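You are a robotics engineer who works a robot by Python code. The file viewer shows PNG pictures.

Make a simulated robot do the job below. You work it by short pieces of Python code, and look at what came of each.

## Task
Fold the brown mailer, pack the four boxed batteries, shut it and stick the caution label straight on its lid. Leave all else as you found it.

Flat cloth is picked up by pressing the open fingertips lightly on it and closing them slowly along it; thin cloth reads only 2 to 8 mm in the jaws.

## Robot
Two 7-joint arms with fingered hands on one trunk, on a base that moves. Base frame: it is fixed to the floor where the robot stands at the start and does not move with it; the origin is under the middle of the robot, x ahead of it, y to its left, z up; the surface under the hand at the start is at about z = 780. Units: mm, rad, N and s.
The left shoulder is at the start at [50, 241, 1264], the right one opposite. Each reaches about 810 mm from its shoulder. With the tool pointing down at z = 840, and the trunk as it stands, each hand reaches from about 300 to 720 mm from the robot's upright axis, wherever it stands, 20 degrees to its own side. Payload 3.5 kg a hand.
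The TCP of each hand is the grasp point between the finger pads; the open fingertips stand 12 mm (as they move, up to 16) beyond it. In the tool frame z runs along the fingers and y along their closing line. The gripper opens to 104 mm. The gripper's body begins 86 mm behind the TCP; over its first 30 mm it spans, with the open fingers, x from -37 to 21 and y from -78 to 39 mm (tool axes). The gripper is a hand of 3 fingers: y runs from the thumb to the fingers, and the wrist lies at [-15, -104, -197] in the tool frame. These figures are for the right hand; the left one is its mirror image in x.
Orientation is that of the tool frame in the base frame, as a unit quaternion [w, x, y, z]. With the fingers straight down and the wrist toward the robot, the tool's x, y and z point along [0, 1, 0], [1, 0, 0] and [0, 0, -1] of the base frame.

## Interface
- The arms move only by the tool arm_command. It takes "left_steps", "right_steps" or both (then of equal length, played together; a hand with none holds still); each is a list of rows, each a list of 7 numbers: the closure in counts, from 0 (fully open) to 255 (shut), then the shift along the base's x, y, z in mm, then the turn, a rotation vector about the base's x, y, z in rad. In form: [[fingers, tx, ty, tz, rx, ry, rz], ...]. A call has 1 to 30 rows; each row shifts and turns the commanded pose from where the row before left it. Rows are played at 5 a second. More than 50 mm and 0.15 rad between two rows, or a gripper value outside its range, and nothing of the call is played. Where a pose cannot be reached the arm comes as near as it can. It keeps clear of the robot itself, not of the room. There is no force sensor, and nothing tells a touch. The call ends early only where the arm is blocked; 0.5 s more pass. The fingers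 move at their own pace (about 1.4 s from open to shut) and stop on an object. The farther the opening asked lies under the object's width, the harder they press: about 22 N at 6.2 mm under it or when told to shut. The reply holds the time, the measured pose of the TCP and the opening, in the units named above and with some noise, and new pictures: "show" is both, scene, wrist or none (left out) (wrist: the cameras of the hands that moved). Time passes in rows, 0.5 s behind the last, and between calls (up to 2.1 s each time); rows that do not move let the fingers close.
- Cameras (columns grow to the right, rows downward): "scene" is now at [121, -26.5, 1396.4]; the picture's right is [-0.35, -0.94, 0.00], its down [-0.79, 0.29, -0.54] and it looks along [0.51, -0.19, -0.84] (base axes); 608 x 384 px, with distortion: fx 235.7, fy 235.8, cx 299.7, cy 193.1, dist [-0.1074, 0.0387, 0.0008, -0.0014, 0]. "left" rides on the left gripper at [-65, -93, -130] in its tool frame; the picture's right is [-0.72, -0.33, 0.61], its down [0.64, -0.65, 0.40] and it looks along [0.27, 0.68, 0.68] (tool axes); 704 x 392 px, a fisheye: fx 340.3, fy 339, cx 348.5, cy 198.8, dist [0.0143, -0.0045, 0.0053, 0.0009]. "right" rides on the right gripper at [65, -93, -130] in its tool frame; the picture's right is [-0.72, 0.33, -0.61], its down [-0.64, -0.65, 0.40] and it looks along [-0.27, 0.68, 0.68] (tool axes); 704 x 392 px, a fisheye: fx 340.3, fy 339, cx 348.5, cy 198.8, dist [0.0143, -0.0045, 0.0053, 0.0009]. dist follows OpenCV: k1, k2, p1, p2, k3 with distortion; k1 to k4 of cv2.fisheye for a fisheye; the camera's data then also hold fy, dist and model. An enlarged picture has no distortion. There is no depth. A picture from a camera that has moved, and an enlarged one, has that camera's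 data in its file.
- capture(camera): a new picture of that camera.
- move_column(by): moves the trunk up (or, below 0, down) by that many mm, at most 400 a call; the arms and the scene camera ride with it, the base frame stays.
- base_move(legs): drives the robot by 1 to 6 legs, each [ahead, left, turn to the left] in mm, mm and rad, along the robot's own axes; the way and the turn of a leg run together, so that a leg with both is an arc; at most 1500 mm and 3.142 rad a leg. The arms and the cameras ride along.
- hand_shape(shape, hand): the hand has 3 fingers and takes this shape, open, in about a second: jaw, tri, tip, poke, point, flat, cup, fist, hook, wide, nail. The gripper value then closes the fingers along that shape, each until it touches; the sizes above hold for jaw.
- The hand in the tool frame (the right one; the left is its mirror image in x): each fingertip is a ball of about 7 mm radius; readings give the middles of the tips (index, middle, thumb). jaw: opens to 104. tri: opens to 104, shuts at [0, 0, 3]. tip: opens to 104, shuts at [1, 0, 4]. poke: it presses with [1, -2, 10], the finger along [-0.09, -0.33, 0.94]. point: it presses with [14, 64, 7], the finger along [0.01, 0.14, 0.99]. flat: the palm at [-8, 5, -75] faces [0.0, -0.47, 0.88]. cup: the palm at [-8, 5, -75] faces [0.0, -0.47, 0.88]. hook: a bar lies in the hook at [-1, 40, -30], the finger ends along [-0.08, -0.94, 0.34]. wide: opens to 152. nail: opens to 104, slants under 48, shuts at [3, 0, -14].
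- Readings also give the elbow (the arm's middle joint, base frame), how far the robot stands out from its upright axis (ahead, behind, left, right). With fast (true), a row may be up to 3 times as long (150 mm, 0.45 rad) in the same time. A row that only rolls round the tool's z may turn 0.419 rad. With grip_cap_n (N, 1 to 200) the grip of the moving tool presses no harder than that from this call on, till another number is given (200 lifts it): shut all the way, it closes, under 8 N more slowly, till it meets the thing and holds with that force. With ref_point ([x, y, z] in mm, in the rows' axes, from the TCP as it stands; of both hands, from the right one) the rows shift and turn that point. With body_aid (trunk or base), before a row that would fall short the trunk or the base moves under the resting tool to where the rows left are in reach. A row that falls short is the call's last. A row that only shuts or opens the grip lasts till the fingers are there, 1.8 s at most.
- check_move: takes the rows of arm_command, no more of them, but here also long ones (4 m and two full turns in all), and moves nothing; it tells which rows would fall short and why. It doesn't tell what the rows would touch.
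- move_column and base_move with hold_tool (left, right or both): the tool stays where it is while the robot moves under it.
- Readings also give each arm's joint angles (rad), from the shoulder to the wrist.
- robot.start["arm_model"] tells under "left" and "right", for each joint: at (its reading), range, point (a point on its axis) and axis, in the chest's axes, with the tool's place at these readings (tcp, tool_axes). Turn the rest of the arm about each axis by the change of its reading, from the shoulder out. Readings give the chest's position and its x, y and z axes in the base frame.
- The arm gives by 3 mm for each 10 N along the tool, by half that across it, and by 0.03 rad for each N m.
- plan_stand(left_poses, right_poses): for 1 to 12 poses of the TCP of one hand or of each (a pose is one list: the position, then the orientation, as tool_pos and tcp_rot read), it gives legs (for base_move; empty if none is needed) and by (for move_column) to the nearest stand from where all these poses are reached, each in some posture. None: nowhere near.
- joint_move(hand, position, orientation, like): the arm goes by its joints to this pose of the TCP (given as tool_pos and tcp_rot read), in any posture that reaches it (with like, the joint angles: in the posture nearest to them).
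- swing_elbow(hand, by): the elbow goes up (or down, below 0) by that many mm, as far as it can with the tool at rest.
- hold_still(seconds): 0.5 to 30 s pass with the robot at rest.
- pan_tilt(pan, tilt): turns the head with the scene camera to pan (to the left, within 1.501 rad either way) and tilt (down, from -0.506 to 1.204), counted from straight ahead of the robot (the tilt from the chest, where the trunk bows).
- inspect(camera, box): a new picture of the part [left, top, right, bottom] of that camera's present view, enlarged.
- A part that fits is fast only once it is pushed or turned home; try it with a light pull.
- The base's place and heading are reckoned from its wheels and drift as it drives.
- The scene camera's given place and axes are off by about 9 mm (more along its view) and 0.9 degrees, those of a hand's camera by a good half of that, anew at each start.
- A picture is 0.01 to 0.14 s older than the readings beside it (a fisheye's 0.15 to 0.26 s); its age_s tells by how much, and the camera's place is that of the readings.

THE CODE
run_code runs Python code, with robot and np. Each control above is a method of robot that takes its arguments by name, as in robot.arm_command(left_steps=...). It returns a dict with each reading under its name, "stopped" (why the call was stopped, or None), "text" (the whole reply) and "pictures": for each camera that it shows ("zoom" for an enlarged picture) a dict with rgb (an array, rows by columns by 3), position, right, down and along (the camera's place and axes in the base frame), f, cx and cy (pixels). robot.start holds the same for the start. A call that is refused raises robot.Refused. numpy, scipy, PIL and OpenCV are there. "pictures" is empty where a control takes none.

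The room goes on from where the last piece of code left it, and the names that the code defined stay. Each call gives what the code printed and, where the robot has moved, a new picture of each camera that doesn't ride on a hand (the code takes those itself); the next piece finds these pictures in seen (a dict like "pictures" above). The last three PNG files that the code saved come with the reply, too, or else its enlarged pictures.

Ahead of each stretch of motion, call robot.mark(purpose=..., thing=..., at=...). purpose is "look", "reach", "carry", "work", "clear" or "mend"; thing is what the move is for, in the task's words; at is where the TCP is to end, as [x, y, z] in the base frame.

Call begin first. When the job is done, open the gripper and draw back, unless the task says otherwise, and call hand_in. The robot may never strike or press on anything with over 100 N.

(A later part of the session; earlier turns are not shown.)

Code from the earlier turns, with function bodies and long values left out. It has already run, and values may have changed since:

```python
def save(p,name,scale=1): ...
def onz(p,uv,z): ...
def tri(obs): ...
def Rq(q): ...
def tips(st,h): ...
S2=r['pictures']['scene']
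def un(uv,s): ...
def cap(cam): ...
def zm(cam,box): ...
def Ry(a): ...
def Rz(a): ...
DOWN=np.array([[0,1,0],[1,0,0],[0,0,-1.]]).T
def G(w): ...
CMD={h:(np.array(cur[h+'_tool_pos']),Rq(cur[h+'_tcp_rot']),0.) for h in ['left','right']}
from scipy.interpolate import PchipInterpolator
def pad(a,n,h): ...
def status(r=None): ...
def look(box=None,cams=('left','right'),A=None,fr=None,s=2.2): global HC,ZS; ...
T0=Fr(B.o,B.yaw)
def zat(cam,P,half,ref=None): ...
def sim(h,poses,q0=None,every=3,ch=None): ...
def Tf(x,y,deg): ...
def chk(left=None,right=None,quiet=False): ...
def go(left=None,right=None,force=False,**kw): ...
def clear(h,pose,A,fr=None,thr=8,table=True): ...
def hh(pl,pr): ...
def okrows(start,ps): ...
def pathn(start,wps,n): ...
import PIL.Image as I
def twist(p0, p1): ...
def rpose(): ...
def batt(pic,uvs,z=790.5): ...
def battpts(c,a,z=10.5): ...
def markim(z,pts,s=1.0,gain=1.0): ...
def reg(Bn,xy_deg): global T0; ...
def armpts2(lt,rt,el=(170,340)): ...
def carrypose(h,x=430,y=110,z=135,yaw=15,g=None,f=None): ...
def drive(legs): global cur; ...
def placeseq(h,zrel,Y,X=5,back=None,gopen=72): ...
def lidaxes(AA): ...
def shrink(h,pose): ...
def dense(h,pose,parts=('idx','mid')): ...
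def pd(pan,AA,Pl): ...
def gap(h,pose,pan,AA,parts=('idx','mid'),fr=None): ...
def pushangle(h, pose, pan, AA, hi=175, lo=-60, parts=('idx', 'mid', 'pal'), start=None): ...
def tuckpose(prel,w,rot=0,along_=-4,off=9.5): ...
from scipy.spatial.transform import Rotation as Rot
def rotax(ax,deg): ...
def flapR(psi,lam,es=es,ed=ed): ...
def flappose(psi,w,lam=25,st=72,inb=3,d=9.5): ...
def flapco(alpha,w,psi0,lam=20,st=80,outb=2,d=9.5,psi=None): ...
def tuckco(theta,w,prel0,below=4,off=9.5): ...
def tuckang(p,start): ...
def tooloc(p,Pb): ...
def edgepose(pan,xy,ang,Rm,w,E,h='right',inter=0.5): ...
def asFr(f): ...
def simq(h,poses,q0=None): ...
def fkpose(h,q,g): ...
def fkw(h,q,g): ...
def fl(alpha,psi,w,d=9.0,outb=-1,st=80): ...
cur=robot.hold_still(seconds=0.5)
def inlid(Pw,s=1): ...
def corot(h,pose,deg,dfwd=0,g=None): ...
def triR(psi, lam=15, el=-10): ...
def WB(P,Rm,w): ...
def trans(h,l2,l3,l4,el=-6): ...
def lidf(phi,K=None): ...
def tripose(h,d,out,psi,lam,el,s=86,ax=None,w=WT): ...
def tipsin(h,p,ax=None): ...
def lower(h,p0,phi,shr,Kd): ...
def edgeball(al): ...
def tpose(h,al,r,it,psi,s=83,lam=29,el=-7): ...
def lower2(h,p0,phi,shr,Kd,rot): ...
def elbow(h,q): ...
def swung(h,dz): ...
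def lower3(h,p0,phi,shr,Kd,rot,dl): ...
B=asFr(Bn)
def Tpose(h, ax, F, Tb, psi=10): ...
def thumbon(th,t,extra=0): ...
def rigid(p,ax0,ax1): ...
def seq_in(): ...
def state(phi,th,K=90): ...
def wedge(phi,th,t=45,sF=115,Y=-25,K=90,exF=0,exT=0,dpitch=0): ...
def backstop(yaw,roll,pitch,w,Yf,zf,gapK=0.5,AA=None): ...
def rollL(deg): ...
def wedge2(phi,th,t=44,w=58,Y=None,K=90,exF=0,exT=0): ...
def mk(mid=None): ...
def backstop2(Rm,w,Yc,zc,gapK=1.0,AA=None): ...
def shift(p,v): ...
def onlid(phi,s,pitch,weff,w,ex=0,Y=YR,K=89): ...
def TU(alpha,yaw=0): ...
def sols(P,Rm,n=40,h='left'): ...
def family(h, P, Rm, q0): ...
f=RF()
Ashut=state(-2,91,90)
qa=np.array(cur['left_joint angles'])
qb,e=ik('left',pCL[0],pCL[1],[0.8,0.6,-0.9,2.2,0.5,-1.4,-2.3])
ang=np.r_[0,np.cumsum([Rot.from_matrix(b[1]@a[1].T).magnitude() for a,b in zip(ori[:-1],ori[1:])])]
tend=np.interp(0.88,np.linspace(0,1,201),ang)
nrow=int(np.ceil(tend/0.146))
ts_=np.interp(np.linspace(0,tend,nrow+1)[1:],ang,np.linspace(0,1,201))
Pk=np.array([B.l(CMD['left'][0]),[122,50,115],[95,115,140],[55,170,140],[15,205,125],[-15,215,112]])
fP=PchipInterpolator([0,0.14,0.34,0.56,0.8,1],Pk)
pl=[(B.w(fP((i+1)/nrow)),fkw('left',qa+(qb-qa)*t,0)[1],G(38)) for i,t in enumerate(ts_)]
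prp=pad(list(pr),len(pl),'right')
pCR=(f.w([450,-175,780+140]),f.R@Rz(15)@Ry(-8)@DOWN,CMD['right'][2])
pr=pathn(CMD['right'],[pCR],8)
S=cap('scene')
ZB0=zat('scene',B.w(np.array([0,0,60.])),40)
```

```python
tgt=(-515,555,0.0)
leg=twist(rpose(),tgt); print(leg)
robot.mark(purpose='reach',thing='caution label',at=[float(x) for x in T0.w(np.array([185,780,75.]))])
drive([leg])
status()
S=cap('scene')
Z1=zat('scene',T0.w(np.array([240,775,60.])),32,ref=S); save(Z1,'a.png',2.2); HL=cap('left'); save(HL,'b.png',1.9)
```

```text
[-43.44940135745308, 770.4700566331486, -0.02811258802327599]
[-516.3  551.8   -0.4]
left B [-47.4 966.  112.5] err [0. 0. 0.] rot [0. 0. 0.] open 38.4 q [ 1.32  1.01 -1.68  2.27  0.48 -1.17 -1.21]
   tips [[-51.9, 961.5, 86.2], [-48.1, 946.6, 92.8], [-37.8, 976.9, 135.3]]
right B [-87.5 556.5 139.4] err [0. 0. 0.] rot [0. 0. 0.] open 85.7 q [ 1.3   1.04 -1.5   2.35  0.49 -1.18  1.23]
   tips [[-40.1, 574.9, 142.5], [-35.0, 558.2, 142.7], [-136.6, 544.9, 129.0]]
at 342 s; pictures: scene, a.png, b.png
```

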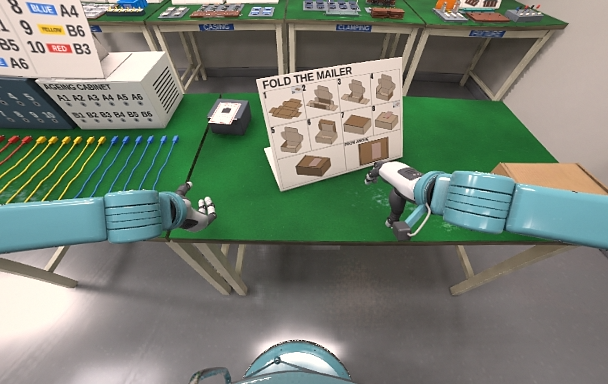

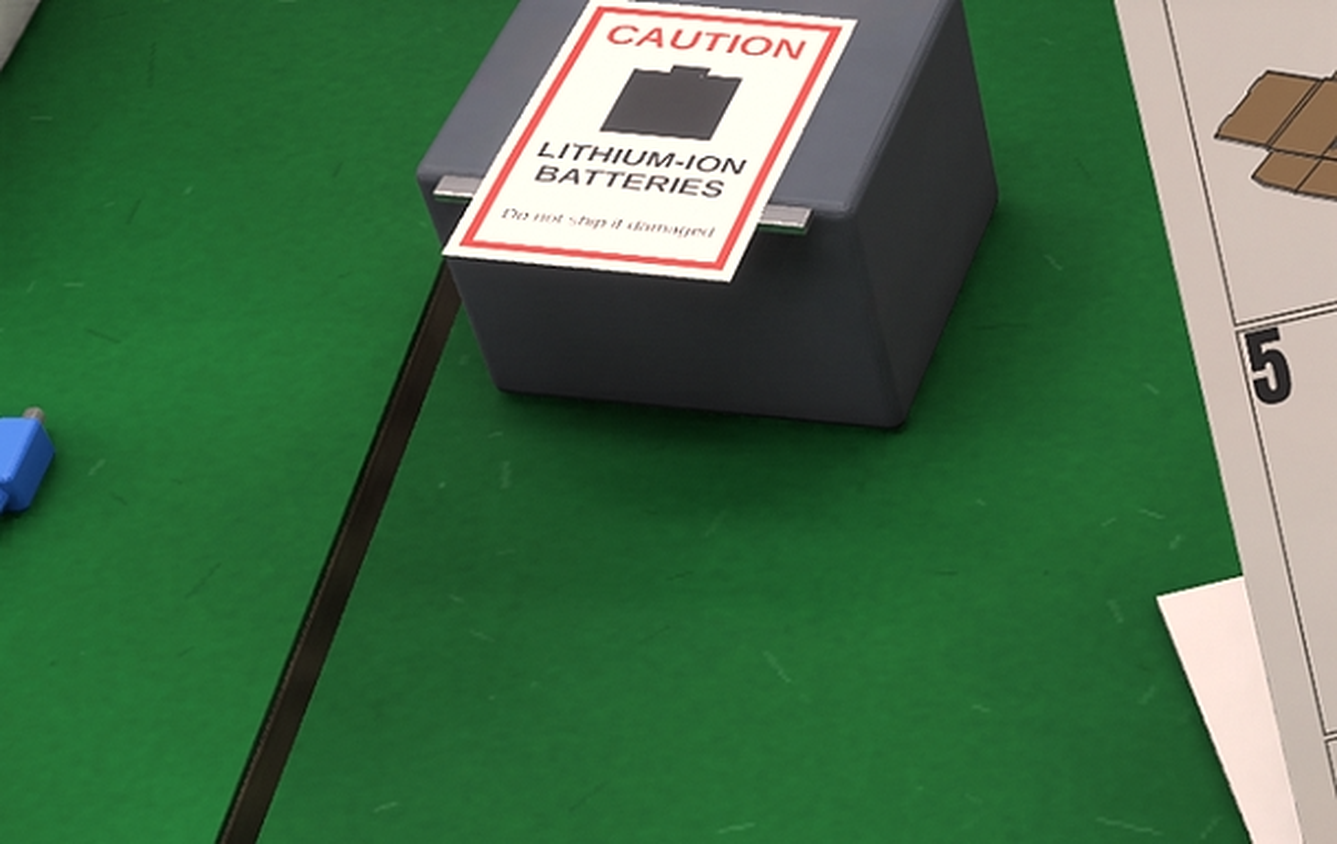

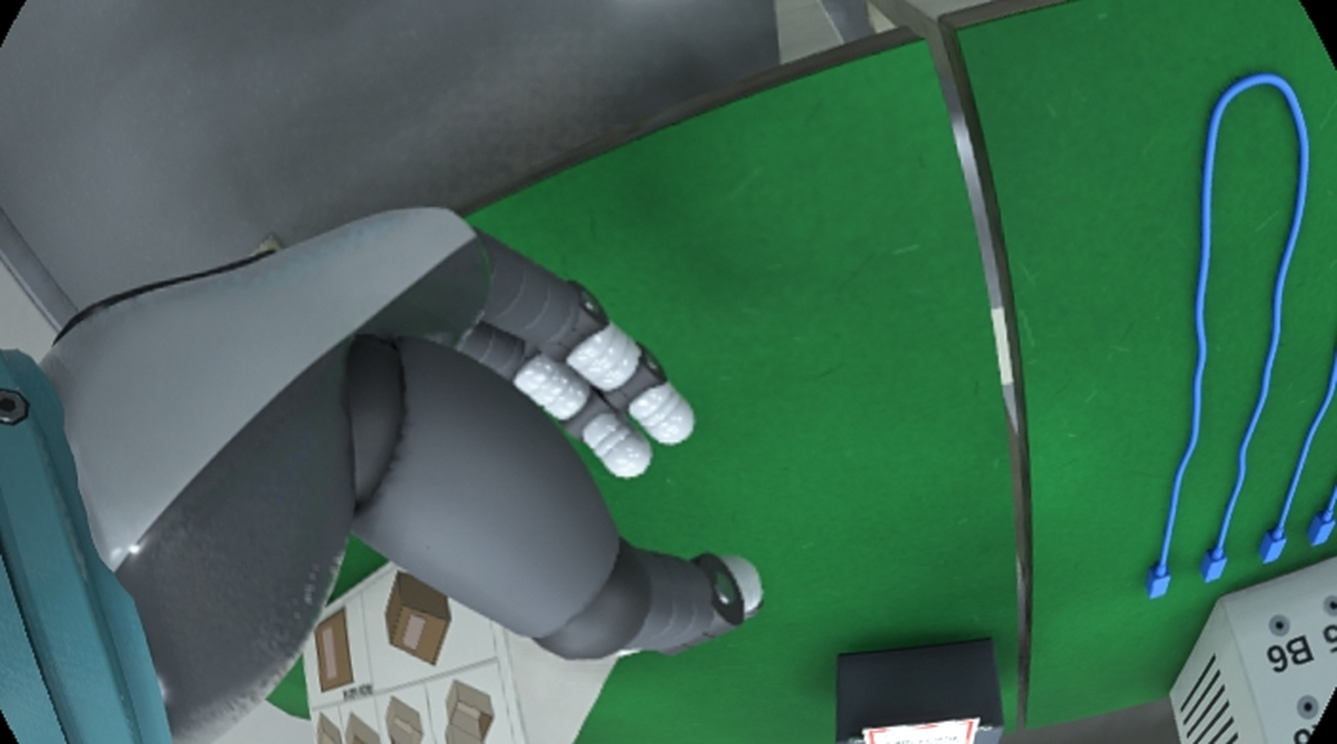

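```python
Z1=zm('scene',[190,90,270,141]); save(Z1,'a.png',2.2)
ZL=zm('left',[420,315,560,392]); save(ZL,'b.png',2.0); print(ZL['rgb'].shape)
```

```text
(704, 704, 3)
at 342 s; pictures: a.png, b.png
```

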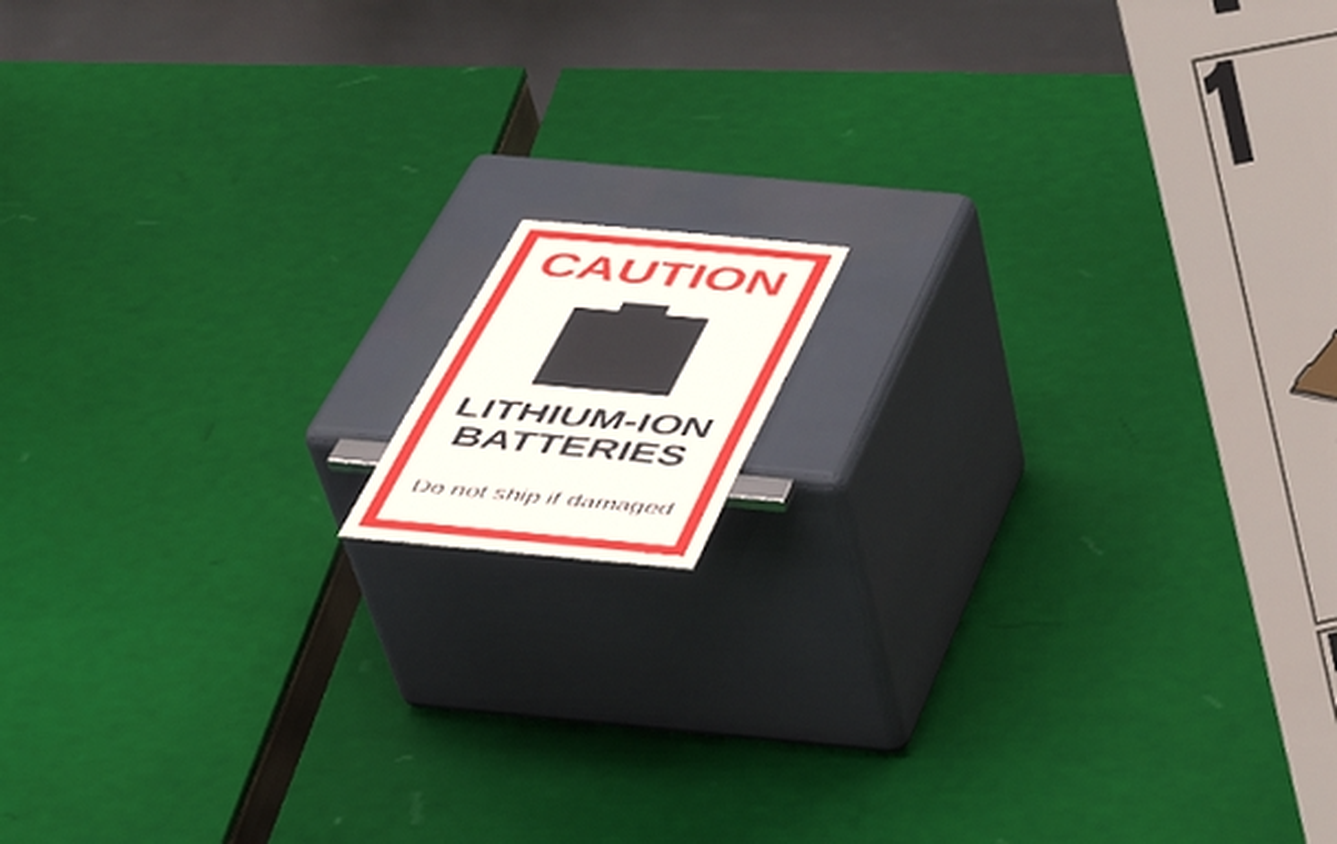

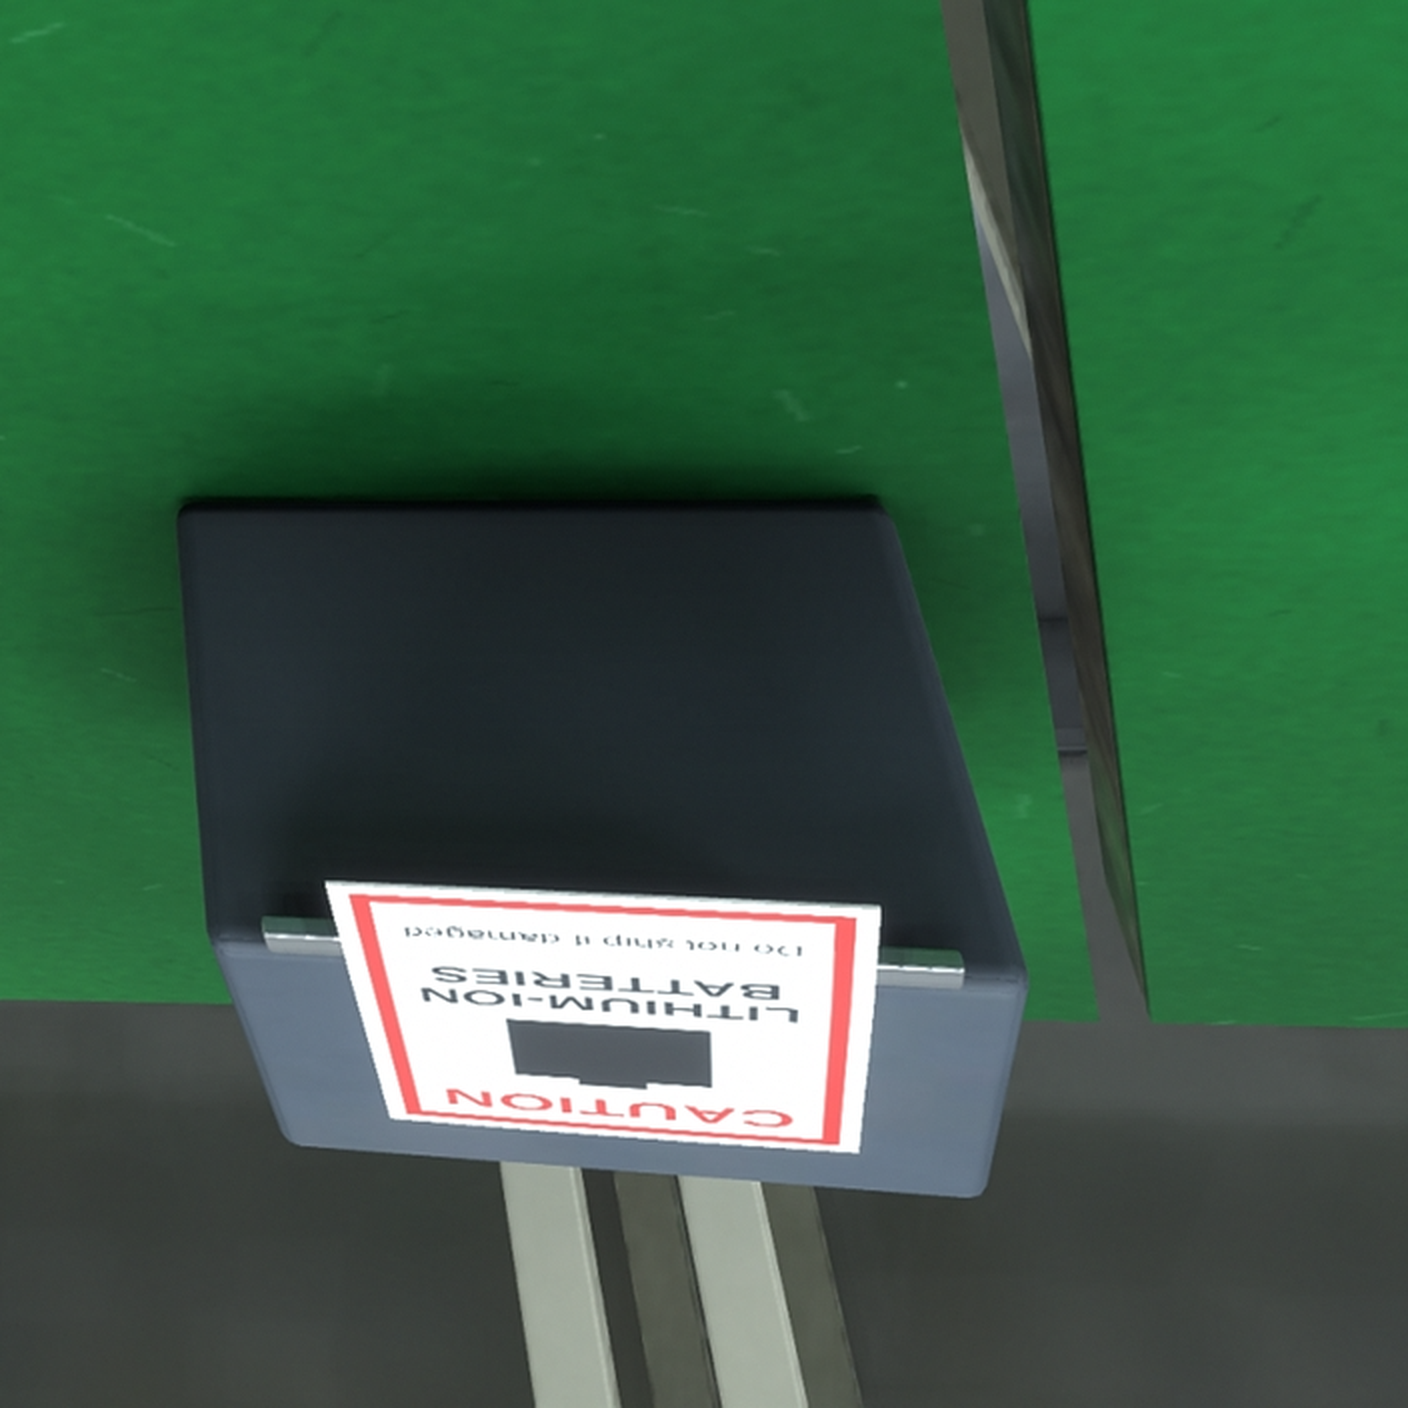

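```python
cs={'farL':((521,220),(859,1152)),'farR':((850,247),(390,1118)),'nearR':((694,570),(326,882)),'nearL':((338,536),(881,907)),'barR':((788,500),(266,933)),'barL':((329,457),(963,966))}
LC={}
for k,(a,b) in cs.items():
    X,r_=tri([(Z1,un(a,2.2)),(ZL,un(b,2.0))]); LC[k]=T0.l(X); print(k,LC[k].round(1),np.round(r_,1))
Lc=np.array([LC[k] for k in ['farL','farR','nearR','nearL']])
print(np.linalg.norm(Lc-np.roll(Lc,-1,0),axis=1).round(1),'yaw',np.degrees(np.arctan2(*(Lc[0]+Lc[1]-Lc[2]-Lc[3])[[1,0]])).round(1))
print('block foot scene',[T0.l(onz(Z1,un(u,2.2),780)).round(0) for u in [(405,706),(903,752)]],'left cam',[T0.l(onz(ZL,un(u,2.0),780)).round(0) for u in [(885,500),(180,502)]])
print('table edge',[T0.l(onz(S,np.array(u,float),780)).round(0) for u in [(200,238),(400,241),(560,240)]])
print('board foot',[T0.l(onz(S,np.array(u,float),780)).round(0) for u in [(282,190),(265,149),(402,156)]])
```

```text
farL [402.2 827.9  76.5] [0.9 0.9]
farR [392.9 752.3  76.2] [1. 1.]
nearR [280.7 768.1  74.6] [1.1 1.1]
nearL [290.4 843.6  75.1] [0.9 0.9]
barR [305.1 752.8  73.9] [1.2 1.2]
barL [317.9 852.   74.2] [0.6 0.6]
[ 76.1 113.3  76.1 112.9] yaw -8.0
block foot scene [array([327., 860.,   0.]), array([311., 743.,   0.])] left cam [array([332., 860.,   0.]), array([315., 743.,   0.])]
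table edge [array([-86., 800.,   0.]), array([-94., 285.,   0.]), array([ -97., -167.,    0.])]
board foot [array([ 69., 595.,   0.]), array([241., 660.,   0.]), array([213., 200.,   0.])]
at 342 s; pictures: none, as the robot has not moved
```

```python
near=(LC['nearL']+LC['nearR'])/2
robot.mark(purpose='reach',thing='caution label',at=[float(x) for x in T0.w(near+[9,-1,0])])
drive([[85,10,0]])
LF=Tf(near[0],near[1],-8.0)   # label frame: origin under the middle of its near edge
ZLAB=75.0
def LP(u,v,z,alpha,w,yaw=0): return (LF.w(np.array([u,v,z],float)),LF.R@TU(alpha,yaw),G(w))
pL=CMD['left']
wps=[LP(-140,0,98,10,34,6),LP(-45,0,ZLAB+2,4,34)]
pl=pathn(pL,[(p[0],p[1],pL[2]) for p in wps],6); print(len(pl))
sim('left',pl+[LP(9,0,ZLAB,4,34)],every=1); print([T0.l(p[0]).round(0).tolist() for p in pl])
chk(pl+[LP(-15,0,ZLAB,4,34),LP(9,0,ZLAB,4,34)],None)
```

```text
[-425.8  561.6   -0.3]
7
0 [ 1.34  1.02 -1.71  2.23  0.45 -1.14 -1.32] err 0.000 reach 307
1 [ 1.35  1.02 -1.74  2.17  0.43 -1.09 -1.43] err 0.000 reach 322
2 [ 1.37  1.   -1.77  2.09  0.41 -1.04 -1.53] err 0.000 reach 341
3 [ 1.39  0.97 -1.79  2.    0.39 -0.98 -1.63] err 0.000 reach 363
4 [ 1.39  0.94 -1.8   1.88  0.37 -0.88 -1.69] err 0.000 reach 389
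5 [ 1.38  0.86 -1.8   1.72  0.35 -0.76 -1.72] err 0.000 reach 423
6 [ 1.36  0.76 -1.8   1.5   0.34 -0.62 -1.76] err 0.000 reach 463
7 [ 1.41  0.59 -1.85  1.2   0.52 -0.48 -1.87] err 0.000 reach 511
[[72.0, 803.0, 110.0], [90.0, 812.0, 108.0], [112.0, 818.0, 104.0], [137.0, 823.0, 100.0], [165.0, 826.0, 95.0], [200.0, 821.0, 87.0], [241.0, 812.0, 77.0]]
9 rows: ['every row is in reach']
at 343 s; pictures: scene
```

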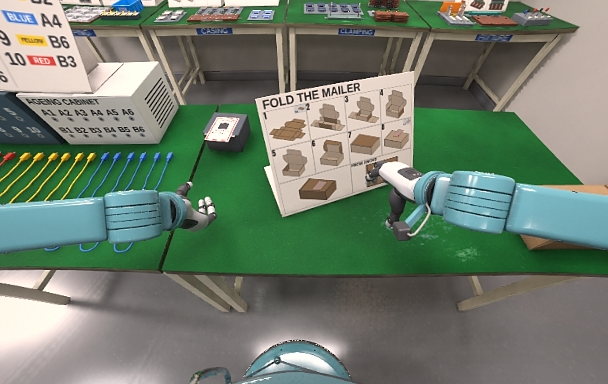

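```python
robot.mark(purpose='reach',thing='caution label',at=[float(x) for x in LP(9,0,ZLAB,4,34)[0]])
go(pl,None,quiet=True)
def st2(fr):
    for h in ['left','right']:
        P=np.array(cur[h+'_tool_pos']);Rt=Rq(cur[h+'_tcp_rot'])
        print(h,fr.l(P).round(1),'err',((P-CMD[h][0])@fr.R).round(1),'rot',np.degrees(Rot.from_matrix(Rt@CMD[h][1].T).as_rotvec()@fr.R).round(1),'open',cur[h+'_opening'],np.round(cur[h+'_joint angles'],2))
        print('   tips',fr.l(tips(cur,h)).round(1).tolist())
st2(LF)
Lw=[T0.w(LC[k]) for k in LC]
HL=cap('left'); I.fromarray(markim(HL,Lw+list(tips(cur,'left')),1.9)).save('b.png')
Z2=zat('scene',LF.w(np.array([10,0,60.])),30); I.fromarray(markim(Z2,Lw+list(tips(cur,'left')),2.2)).save('a.png')
```

```text
left [-45.2   2.5  78.5] err [-0.2  2.5  1.5] rot [-0.1 -0.1 -0.2] open 38.4 [ 1.35  0.76 -1.78  1.5   0.35 -0.62 -1.78]
   tips [[-43.2, 8.3, 52.1], [-44.4, -8.4, 53.1], [-40.1, 2.3, 105.0]]
right [-200.5 -454.3  141.6] err [-1.   1.3  1.7] rot [-0.2 -0.1 -0. ] open 85.7 [ 1.3   1.04 -1.5   2.35  0.49 -1.18  1.23]
   tips [[-156.5, -428.7, 144.6], [-148.8, -444.5, 144.9], [-247.1, -473.5, 131.2]]
at 345 s; pictures: scene, b.png, a.png
```

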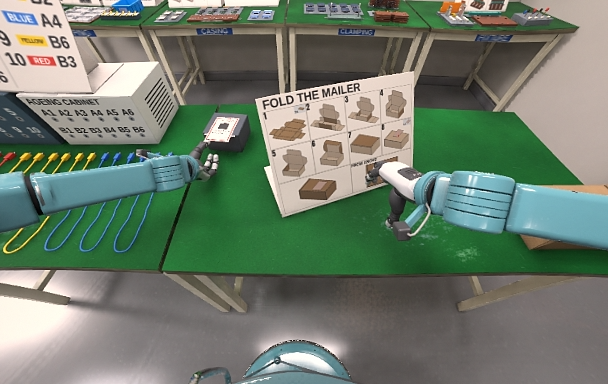

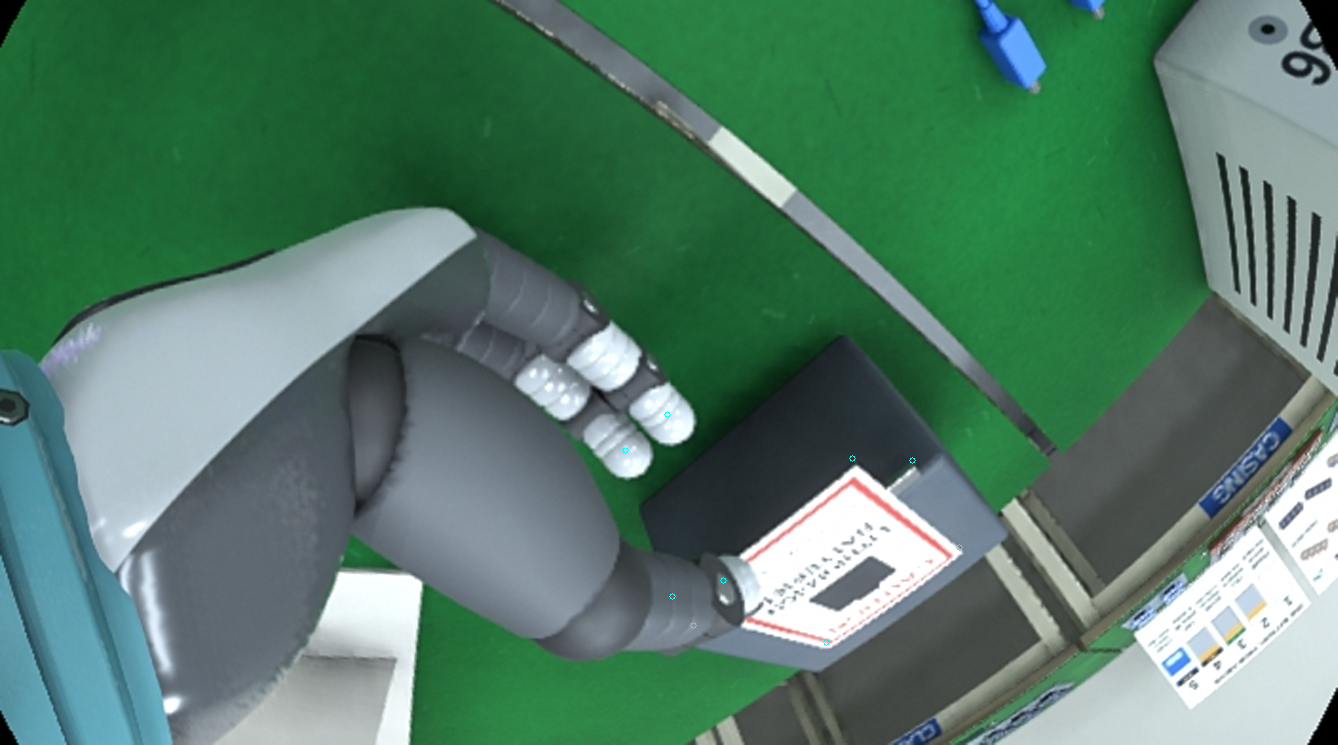

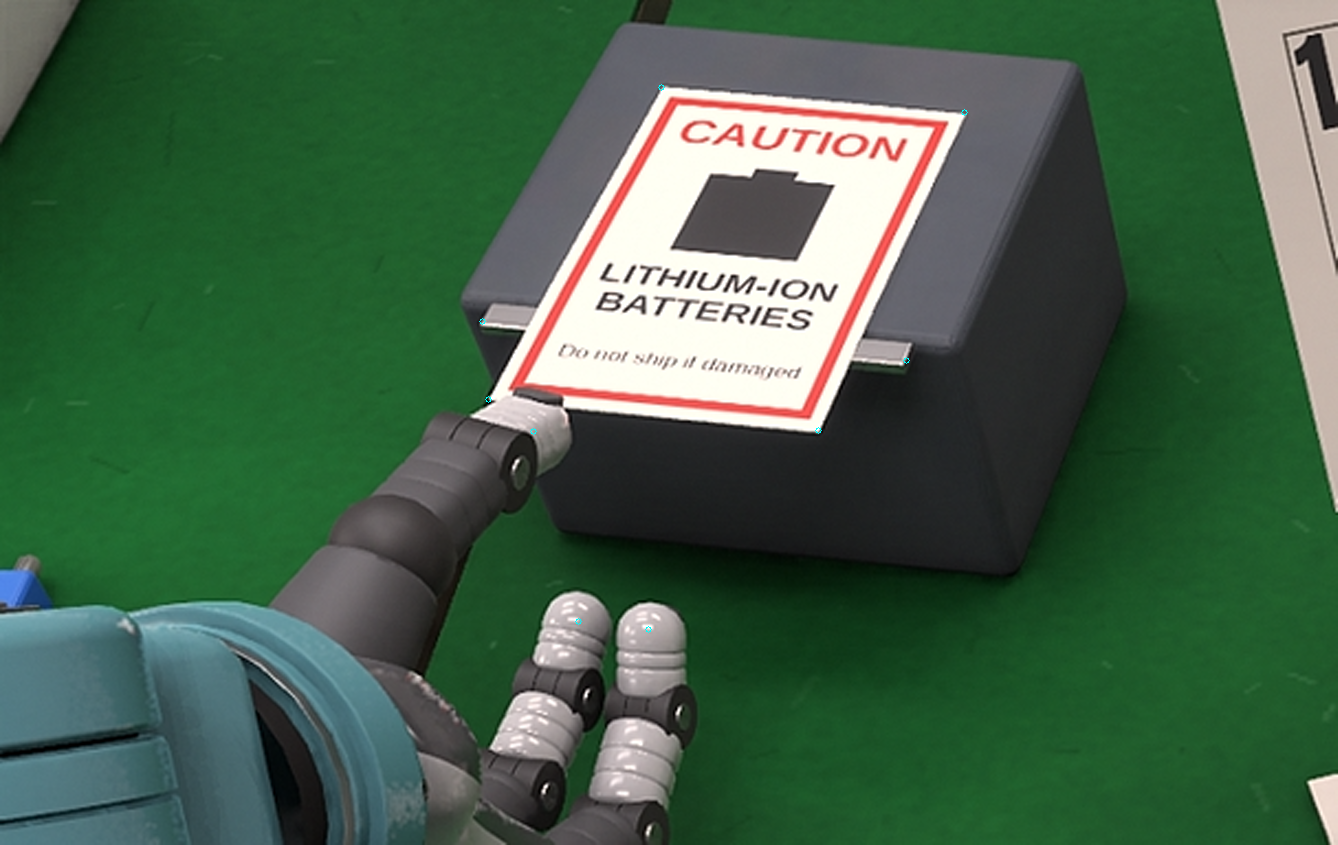

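```python
ZL2=zat('left',LF.w(np.array([45,5,75.])),62); 
g0=CMD['left'][2]
pl=[LP(-20,1,ZLAB+1.5,4,0),LP(-2,1,ZLAB+1,4,0),LP(8,1,ZLAB+0.7,4,0)]
pl=[(p[0],p[1],g) for p,g in zip(pl,[g0,G(28),G(24)])]
robot.mark(purpose='reach',thing='caution label',at=[float(x) for x in pl[-1][0]])
go(pl+[(pl[-1][0],pl[-1][1],255)],None,quiet=True,grip_cap_n=16)
st2(LF)
HL=cap('left'); I.fromarray(markim(HL,Lw+list(tips(cur,'left')),1.9)).save('b.png')
Z2=zat('scene',LF.w(np.array([30,0,70.])),30); I.fromarray(markim(Z2,Lw+list(tips(cur,'left')),2.2)).save('a.png')
```

```text
left [ 7.9  3.  75.4] err [-0.1  2.  -0.3] rot [-0.2  0.1  0.2] open 0.0 [ 1.4   0.6  -1.82  1.2   0.53 -0.48 -1.9 ]
   tips [[11.8, 8.7, 71.4], [10.8, -8.5, 70.1], [11.6, 3.5, 82.2]]
right [-200.  -454.5  141.2] err [-0.5  1.1  1.3] rot [-0.1  0.1 -0.2] open 85.7 [ 1.3   1.04 -1.5   2.35  0.49 -1.18  1.23]
   tips [[-156.0, -429.1, 144.2], [-148.3, -444.8, 144.5], [-246.7, -473.6, 130.8]]
at 347 s; pictures: scene, b.png, a.png
```

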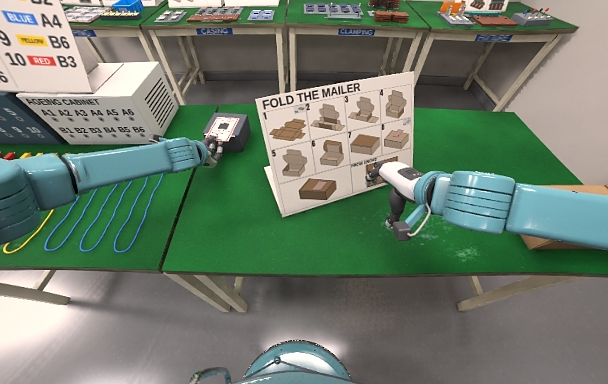

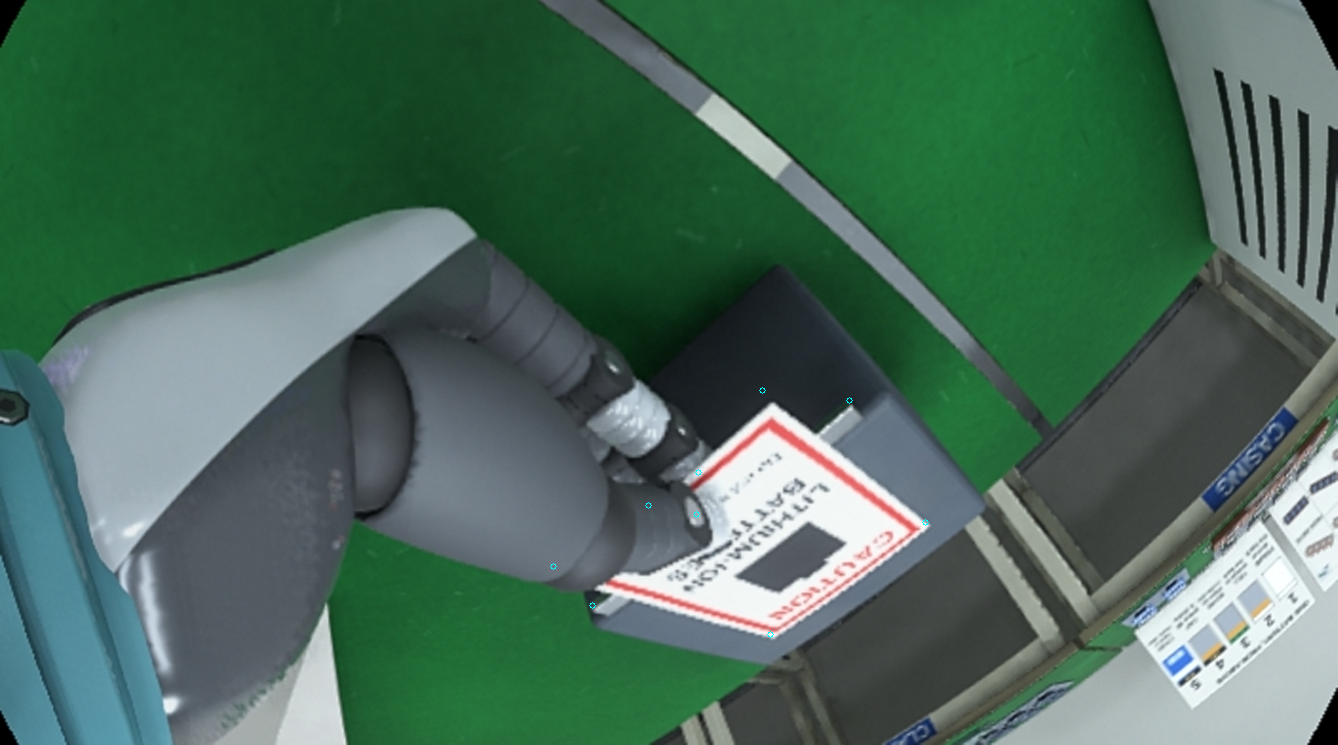

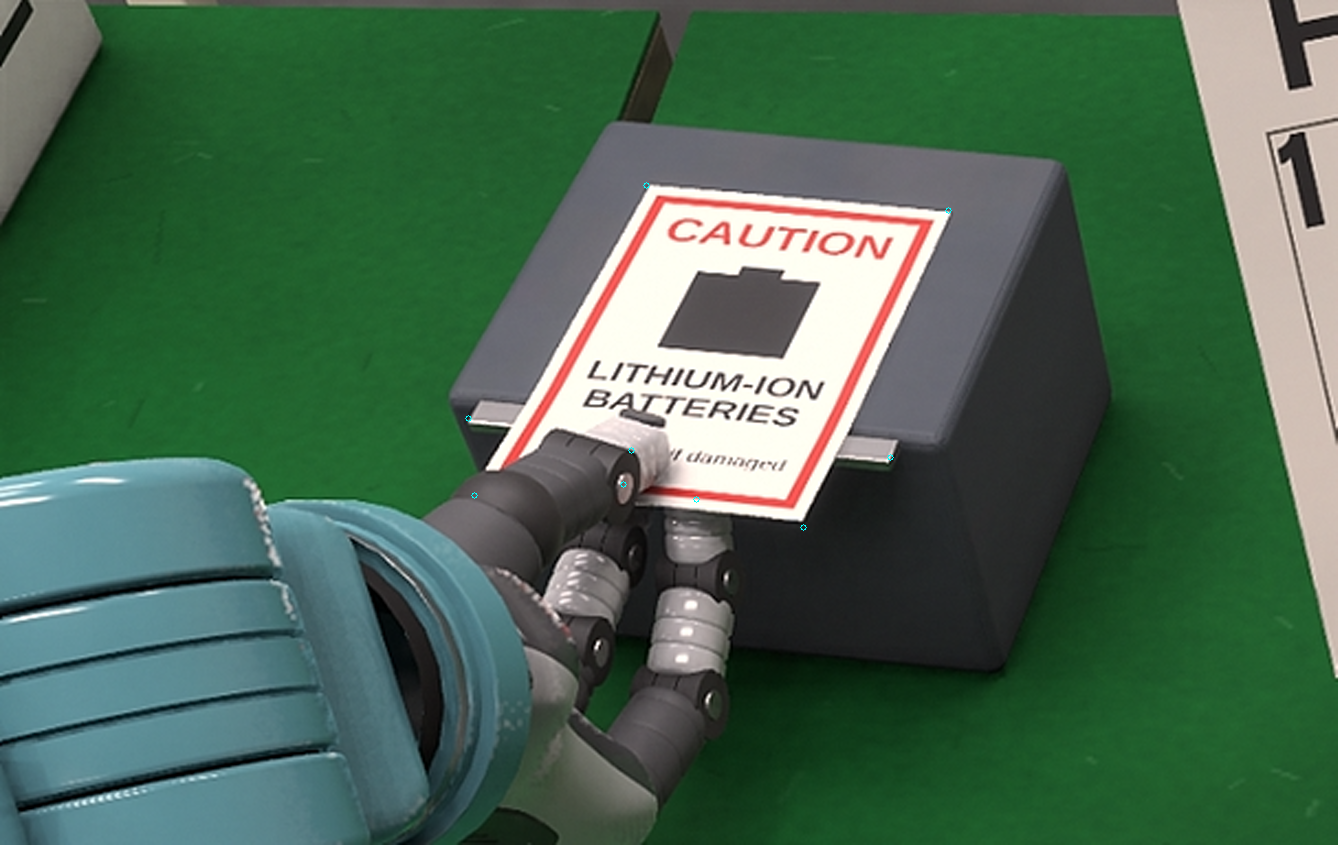

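```python
def LG(u,v,z,alpha): 
    p=LP(u,v,z,alpha,0); return (p[0],p[1],255)
pl=[LG(8,1,81,4),LG(7,1,89,4),LG(4,1,99,4),LG(-2,1,110,4)]
robot.mark(purpose='carry',thing='caution label',at=[float(x) for x in pl[-1][0]])
go(pl,None,quiet=True)
st2(LF)
HL=cap('left'); I.fromarray(markim(HL,Lw+list(tips(cur,'left')),1.9)).save('b.png')
Z2=zat('scene',LF.w(np.array([40,0,90.])),32); I.fromarray(markim(Z2,Lw+list(tips(cur,'left')),2.2)).save('a.png')
```

```text
left [ -2.2   0.8 110.4] err [-0.2 -0.2  0.4] rot [-0.2 -0.1 -0.1] open 0.0 [ 1.47  0.67 -1.83  1.35  0.57 -0.56 -1.91]
   tips [[0.9, 11.8, 111.0], [0.8, -10.8, 105.1], [1.2, 2.1, 117.7]]
right [-200.2 -454.5  141.2] err [-0.7  1.1  1.3] rot [-0.1  0.1 -0.2] open 85.7 [ 1.3   1.04 -1.5   2.35  0.49 -1.18  1.23]
   tips [[-156.2, -429.1, 144.2], [-148.5, -444.8, 144.5], [-246.9, -473.6, 130.8]]
at 349 s; pictures: scene, b.png, a.png
```

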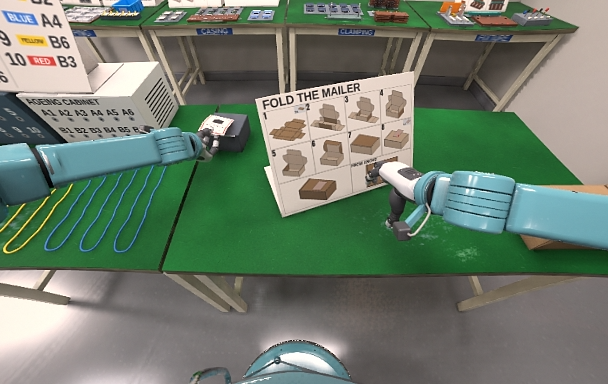

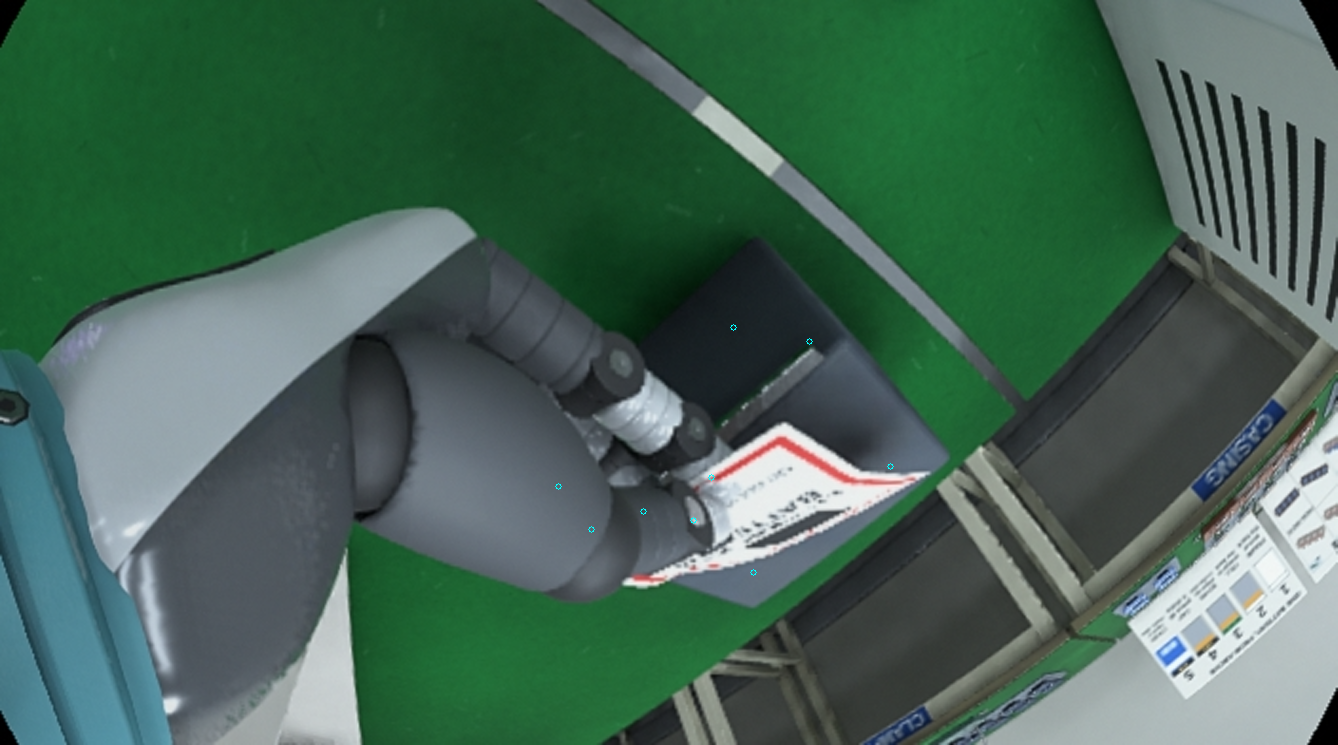

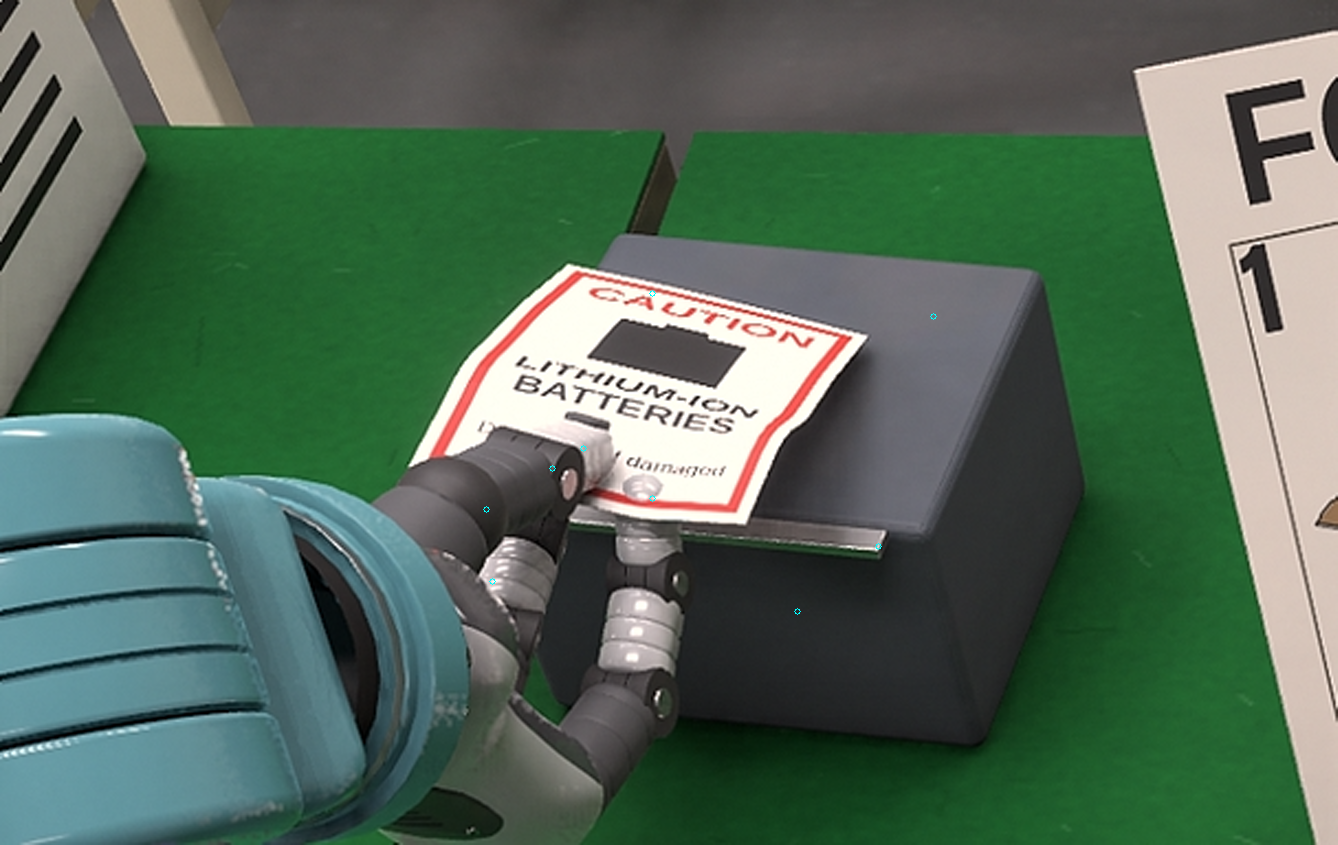

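```python
Za_=zat('scene',LF.w(np.array([25,0,105.])),16); save(Za_,'a.png',2.2)
Zb_=zat('left',LF.w(np.array([25,3,108.])),70); save(Zb_,'b.png',1.6)
save(cap('right'),'c.png',1.9)
P=np.array(cur['left_tool_pos']);Rt=Rq(cur['left_tcp_rot']); print(((np.array(tips(cur,'left'))-P)@Rt).round(1))
print(cur['text'])
```

```text
[[-11.   -0.8   3. ]
 [ 11.5   5.1   3.3]
 [ -1.3  -7.5   2.8]]
time_s: 348.6
left_tool_pos: [763.8, 290.5, 890.4]
left_tcp_rot: [0.393, -0.423, 0.596, -0.558]
left_opening: 0.0
left_shape: jaw
left_fingertips: [[-11.0, -0.8, 3.0], [11.5, 5.1, 3.3], [-1.3, -7.5, 2.8]]
left_joint angles: [1.473, 0.674, -1.829, 1.354, 0.571, -0.564, -1.911]
left_elbow: [406.2, 524.1, 1128.6]
right_tool_pos: [426.1, -73.4, 921.2]
right_tcp_rot: [0.05, 0.686, 0.724, 0.052]
right_opening: 85.7
right_shape: jaw
right_fingertips: [[6.7, 50.3, 4.3], [-10.8, 51.4, 4.2], [0.2, -51.4, 3.0]]
right_joint angles: [1.302, 1.038, -1.503, 2.354, 0.49, -1.176, 1.234]
right_elbow: [150.2, -334.6, 1124.2]
left joints allow a turn about the tool's z of: [2.618, -2.094]
trunk travel left (down, up): [-290.0, 464.0]
robot x, y, heading: [20.4, 189.5, -0.203]
stands out: [726.0, 240.0, 479.0, 548.0]
chest position: [67.5, 179.3, 1196.6]
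chest axes: [[0.9705, -0.1995, -0.1357], [0.2014, 0.9795, 0.0], [0.1329, -0.0273, 0.9908]]
head pan, tilt: [-0.002, 0.948]
at 349 s; pictures: a.png, b.png, c.png
```

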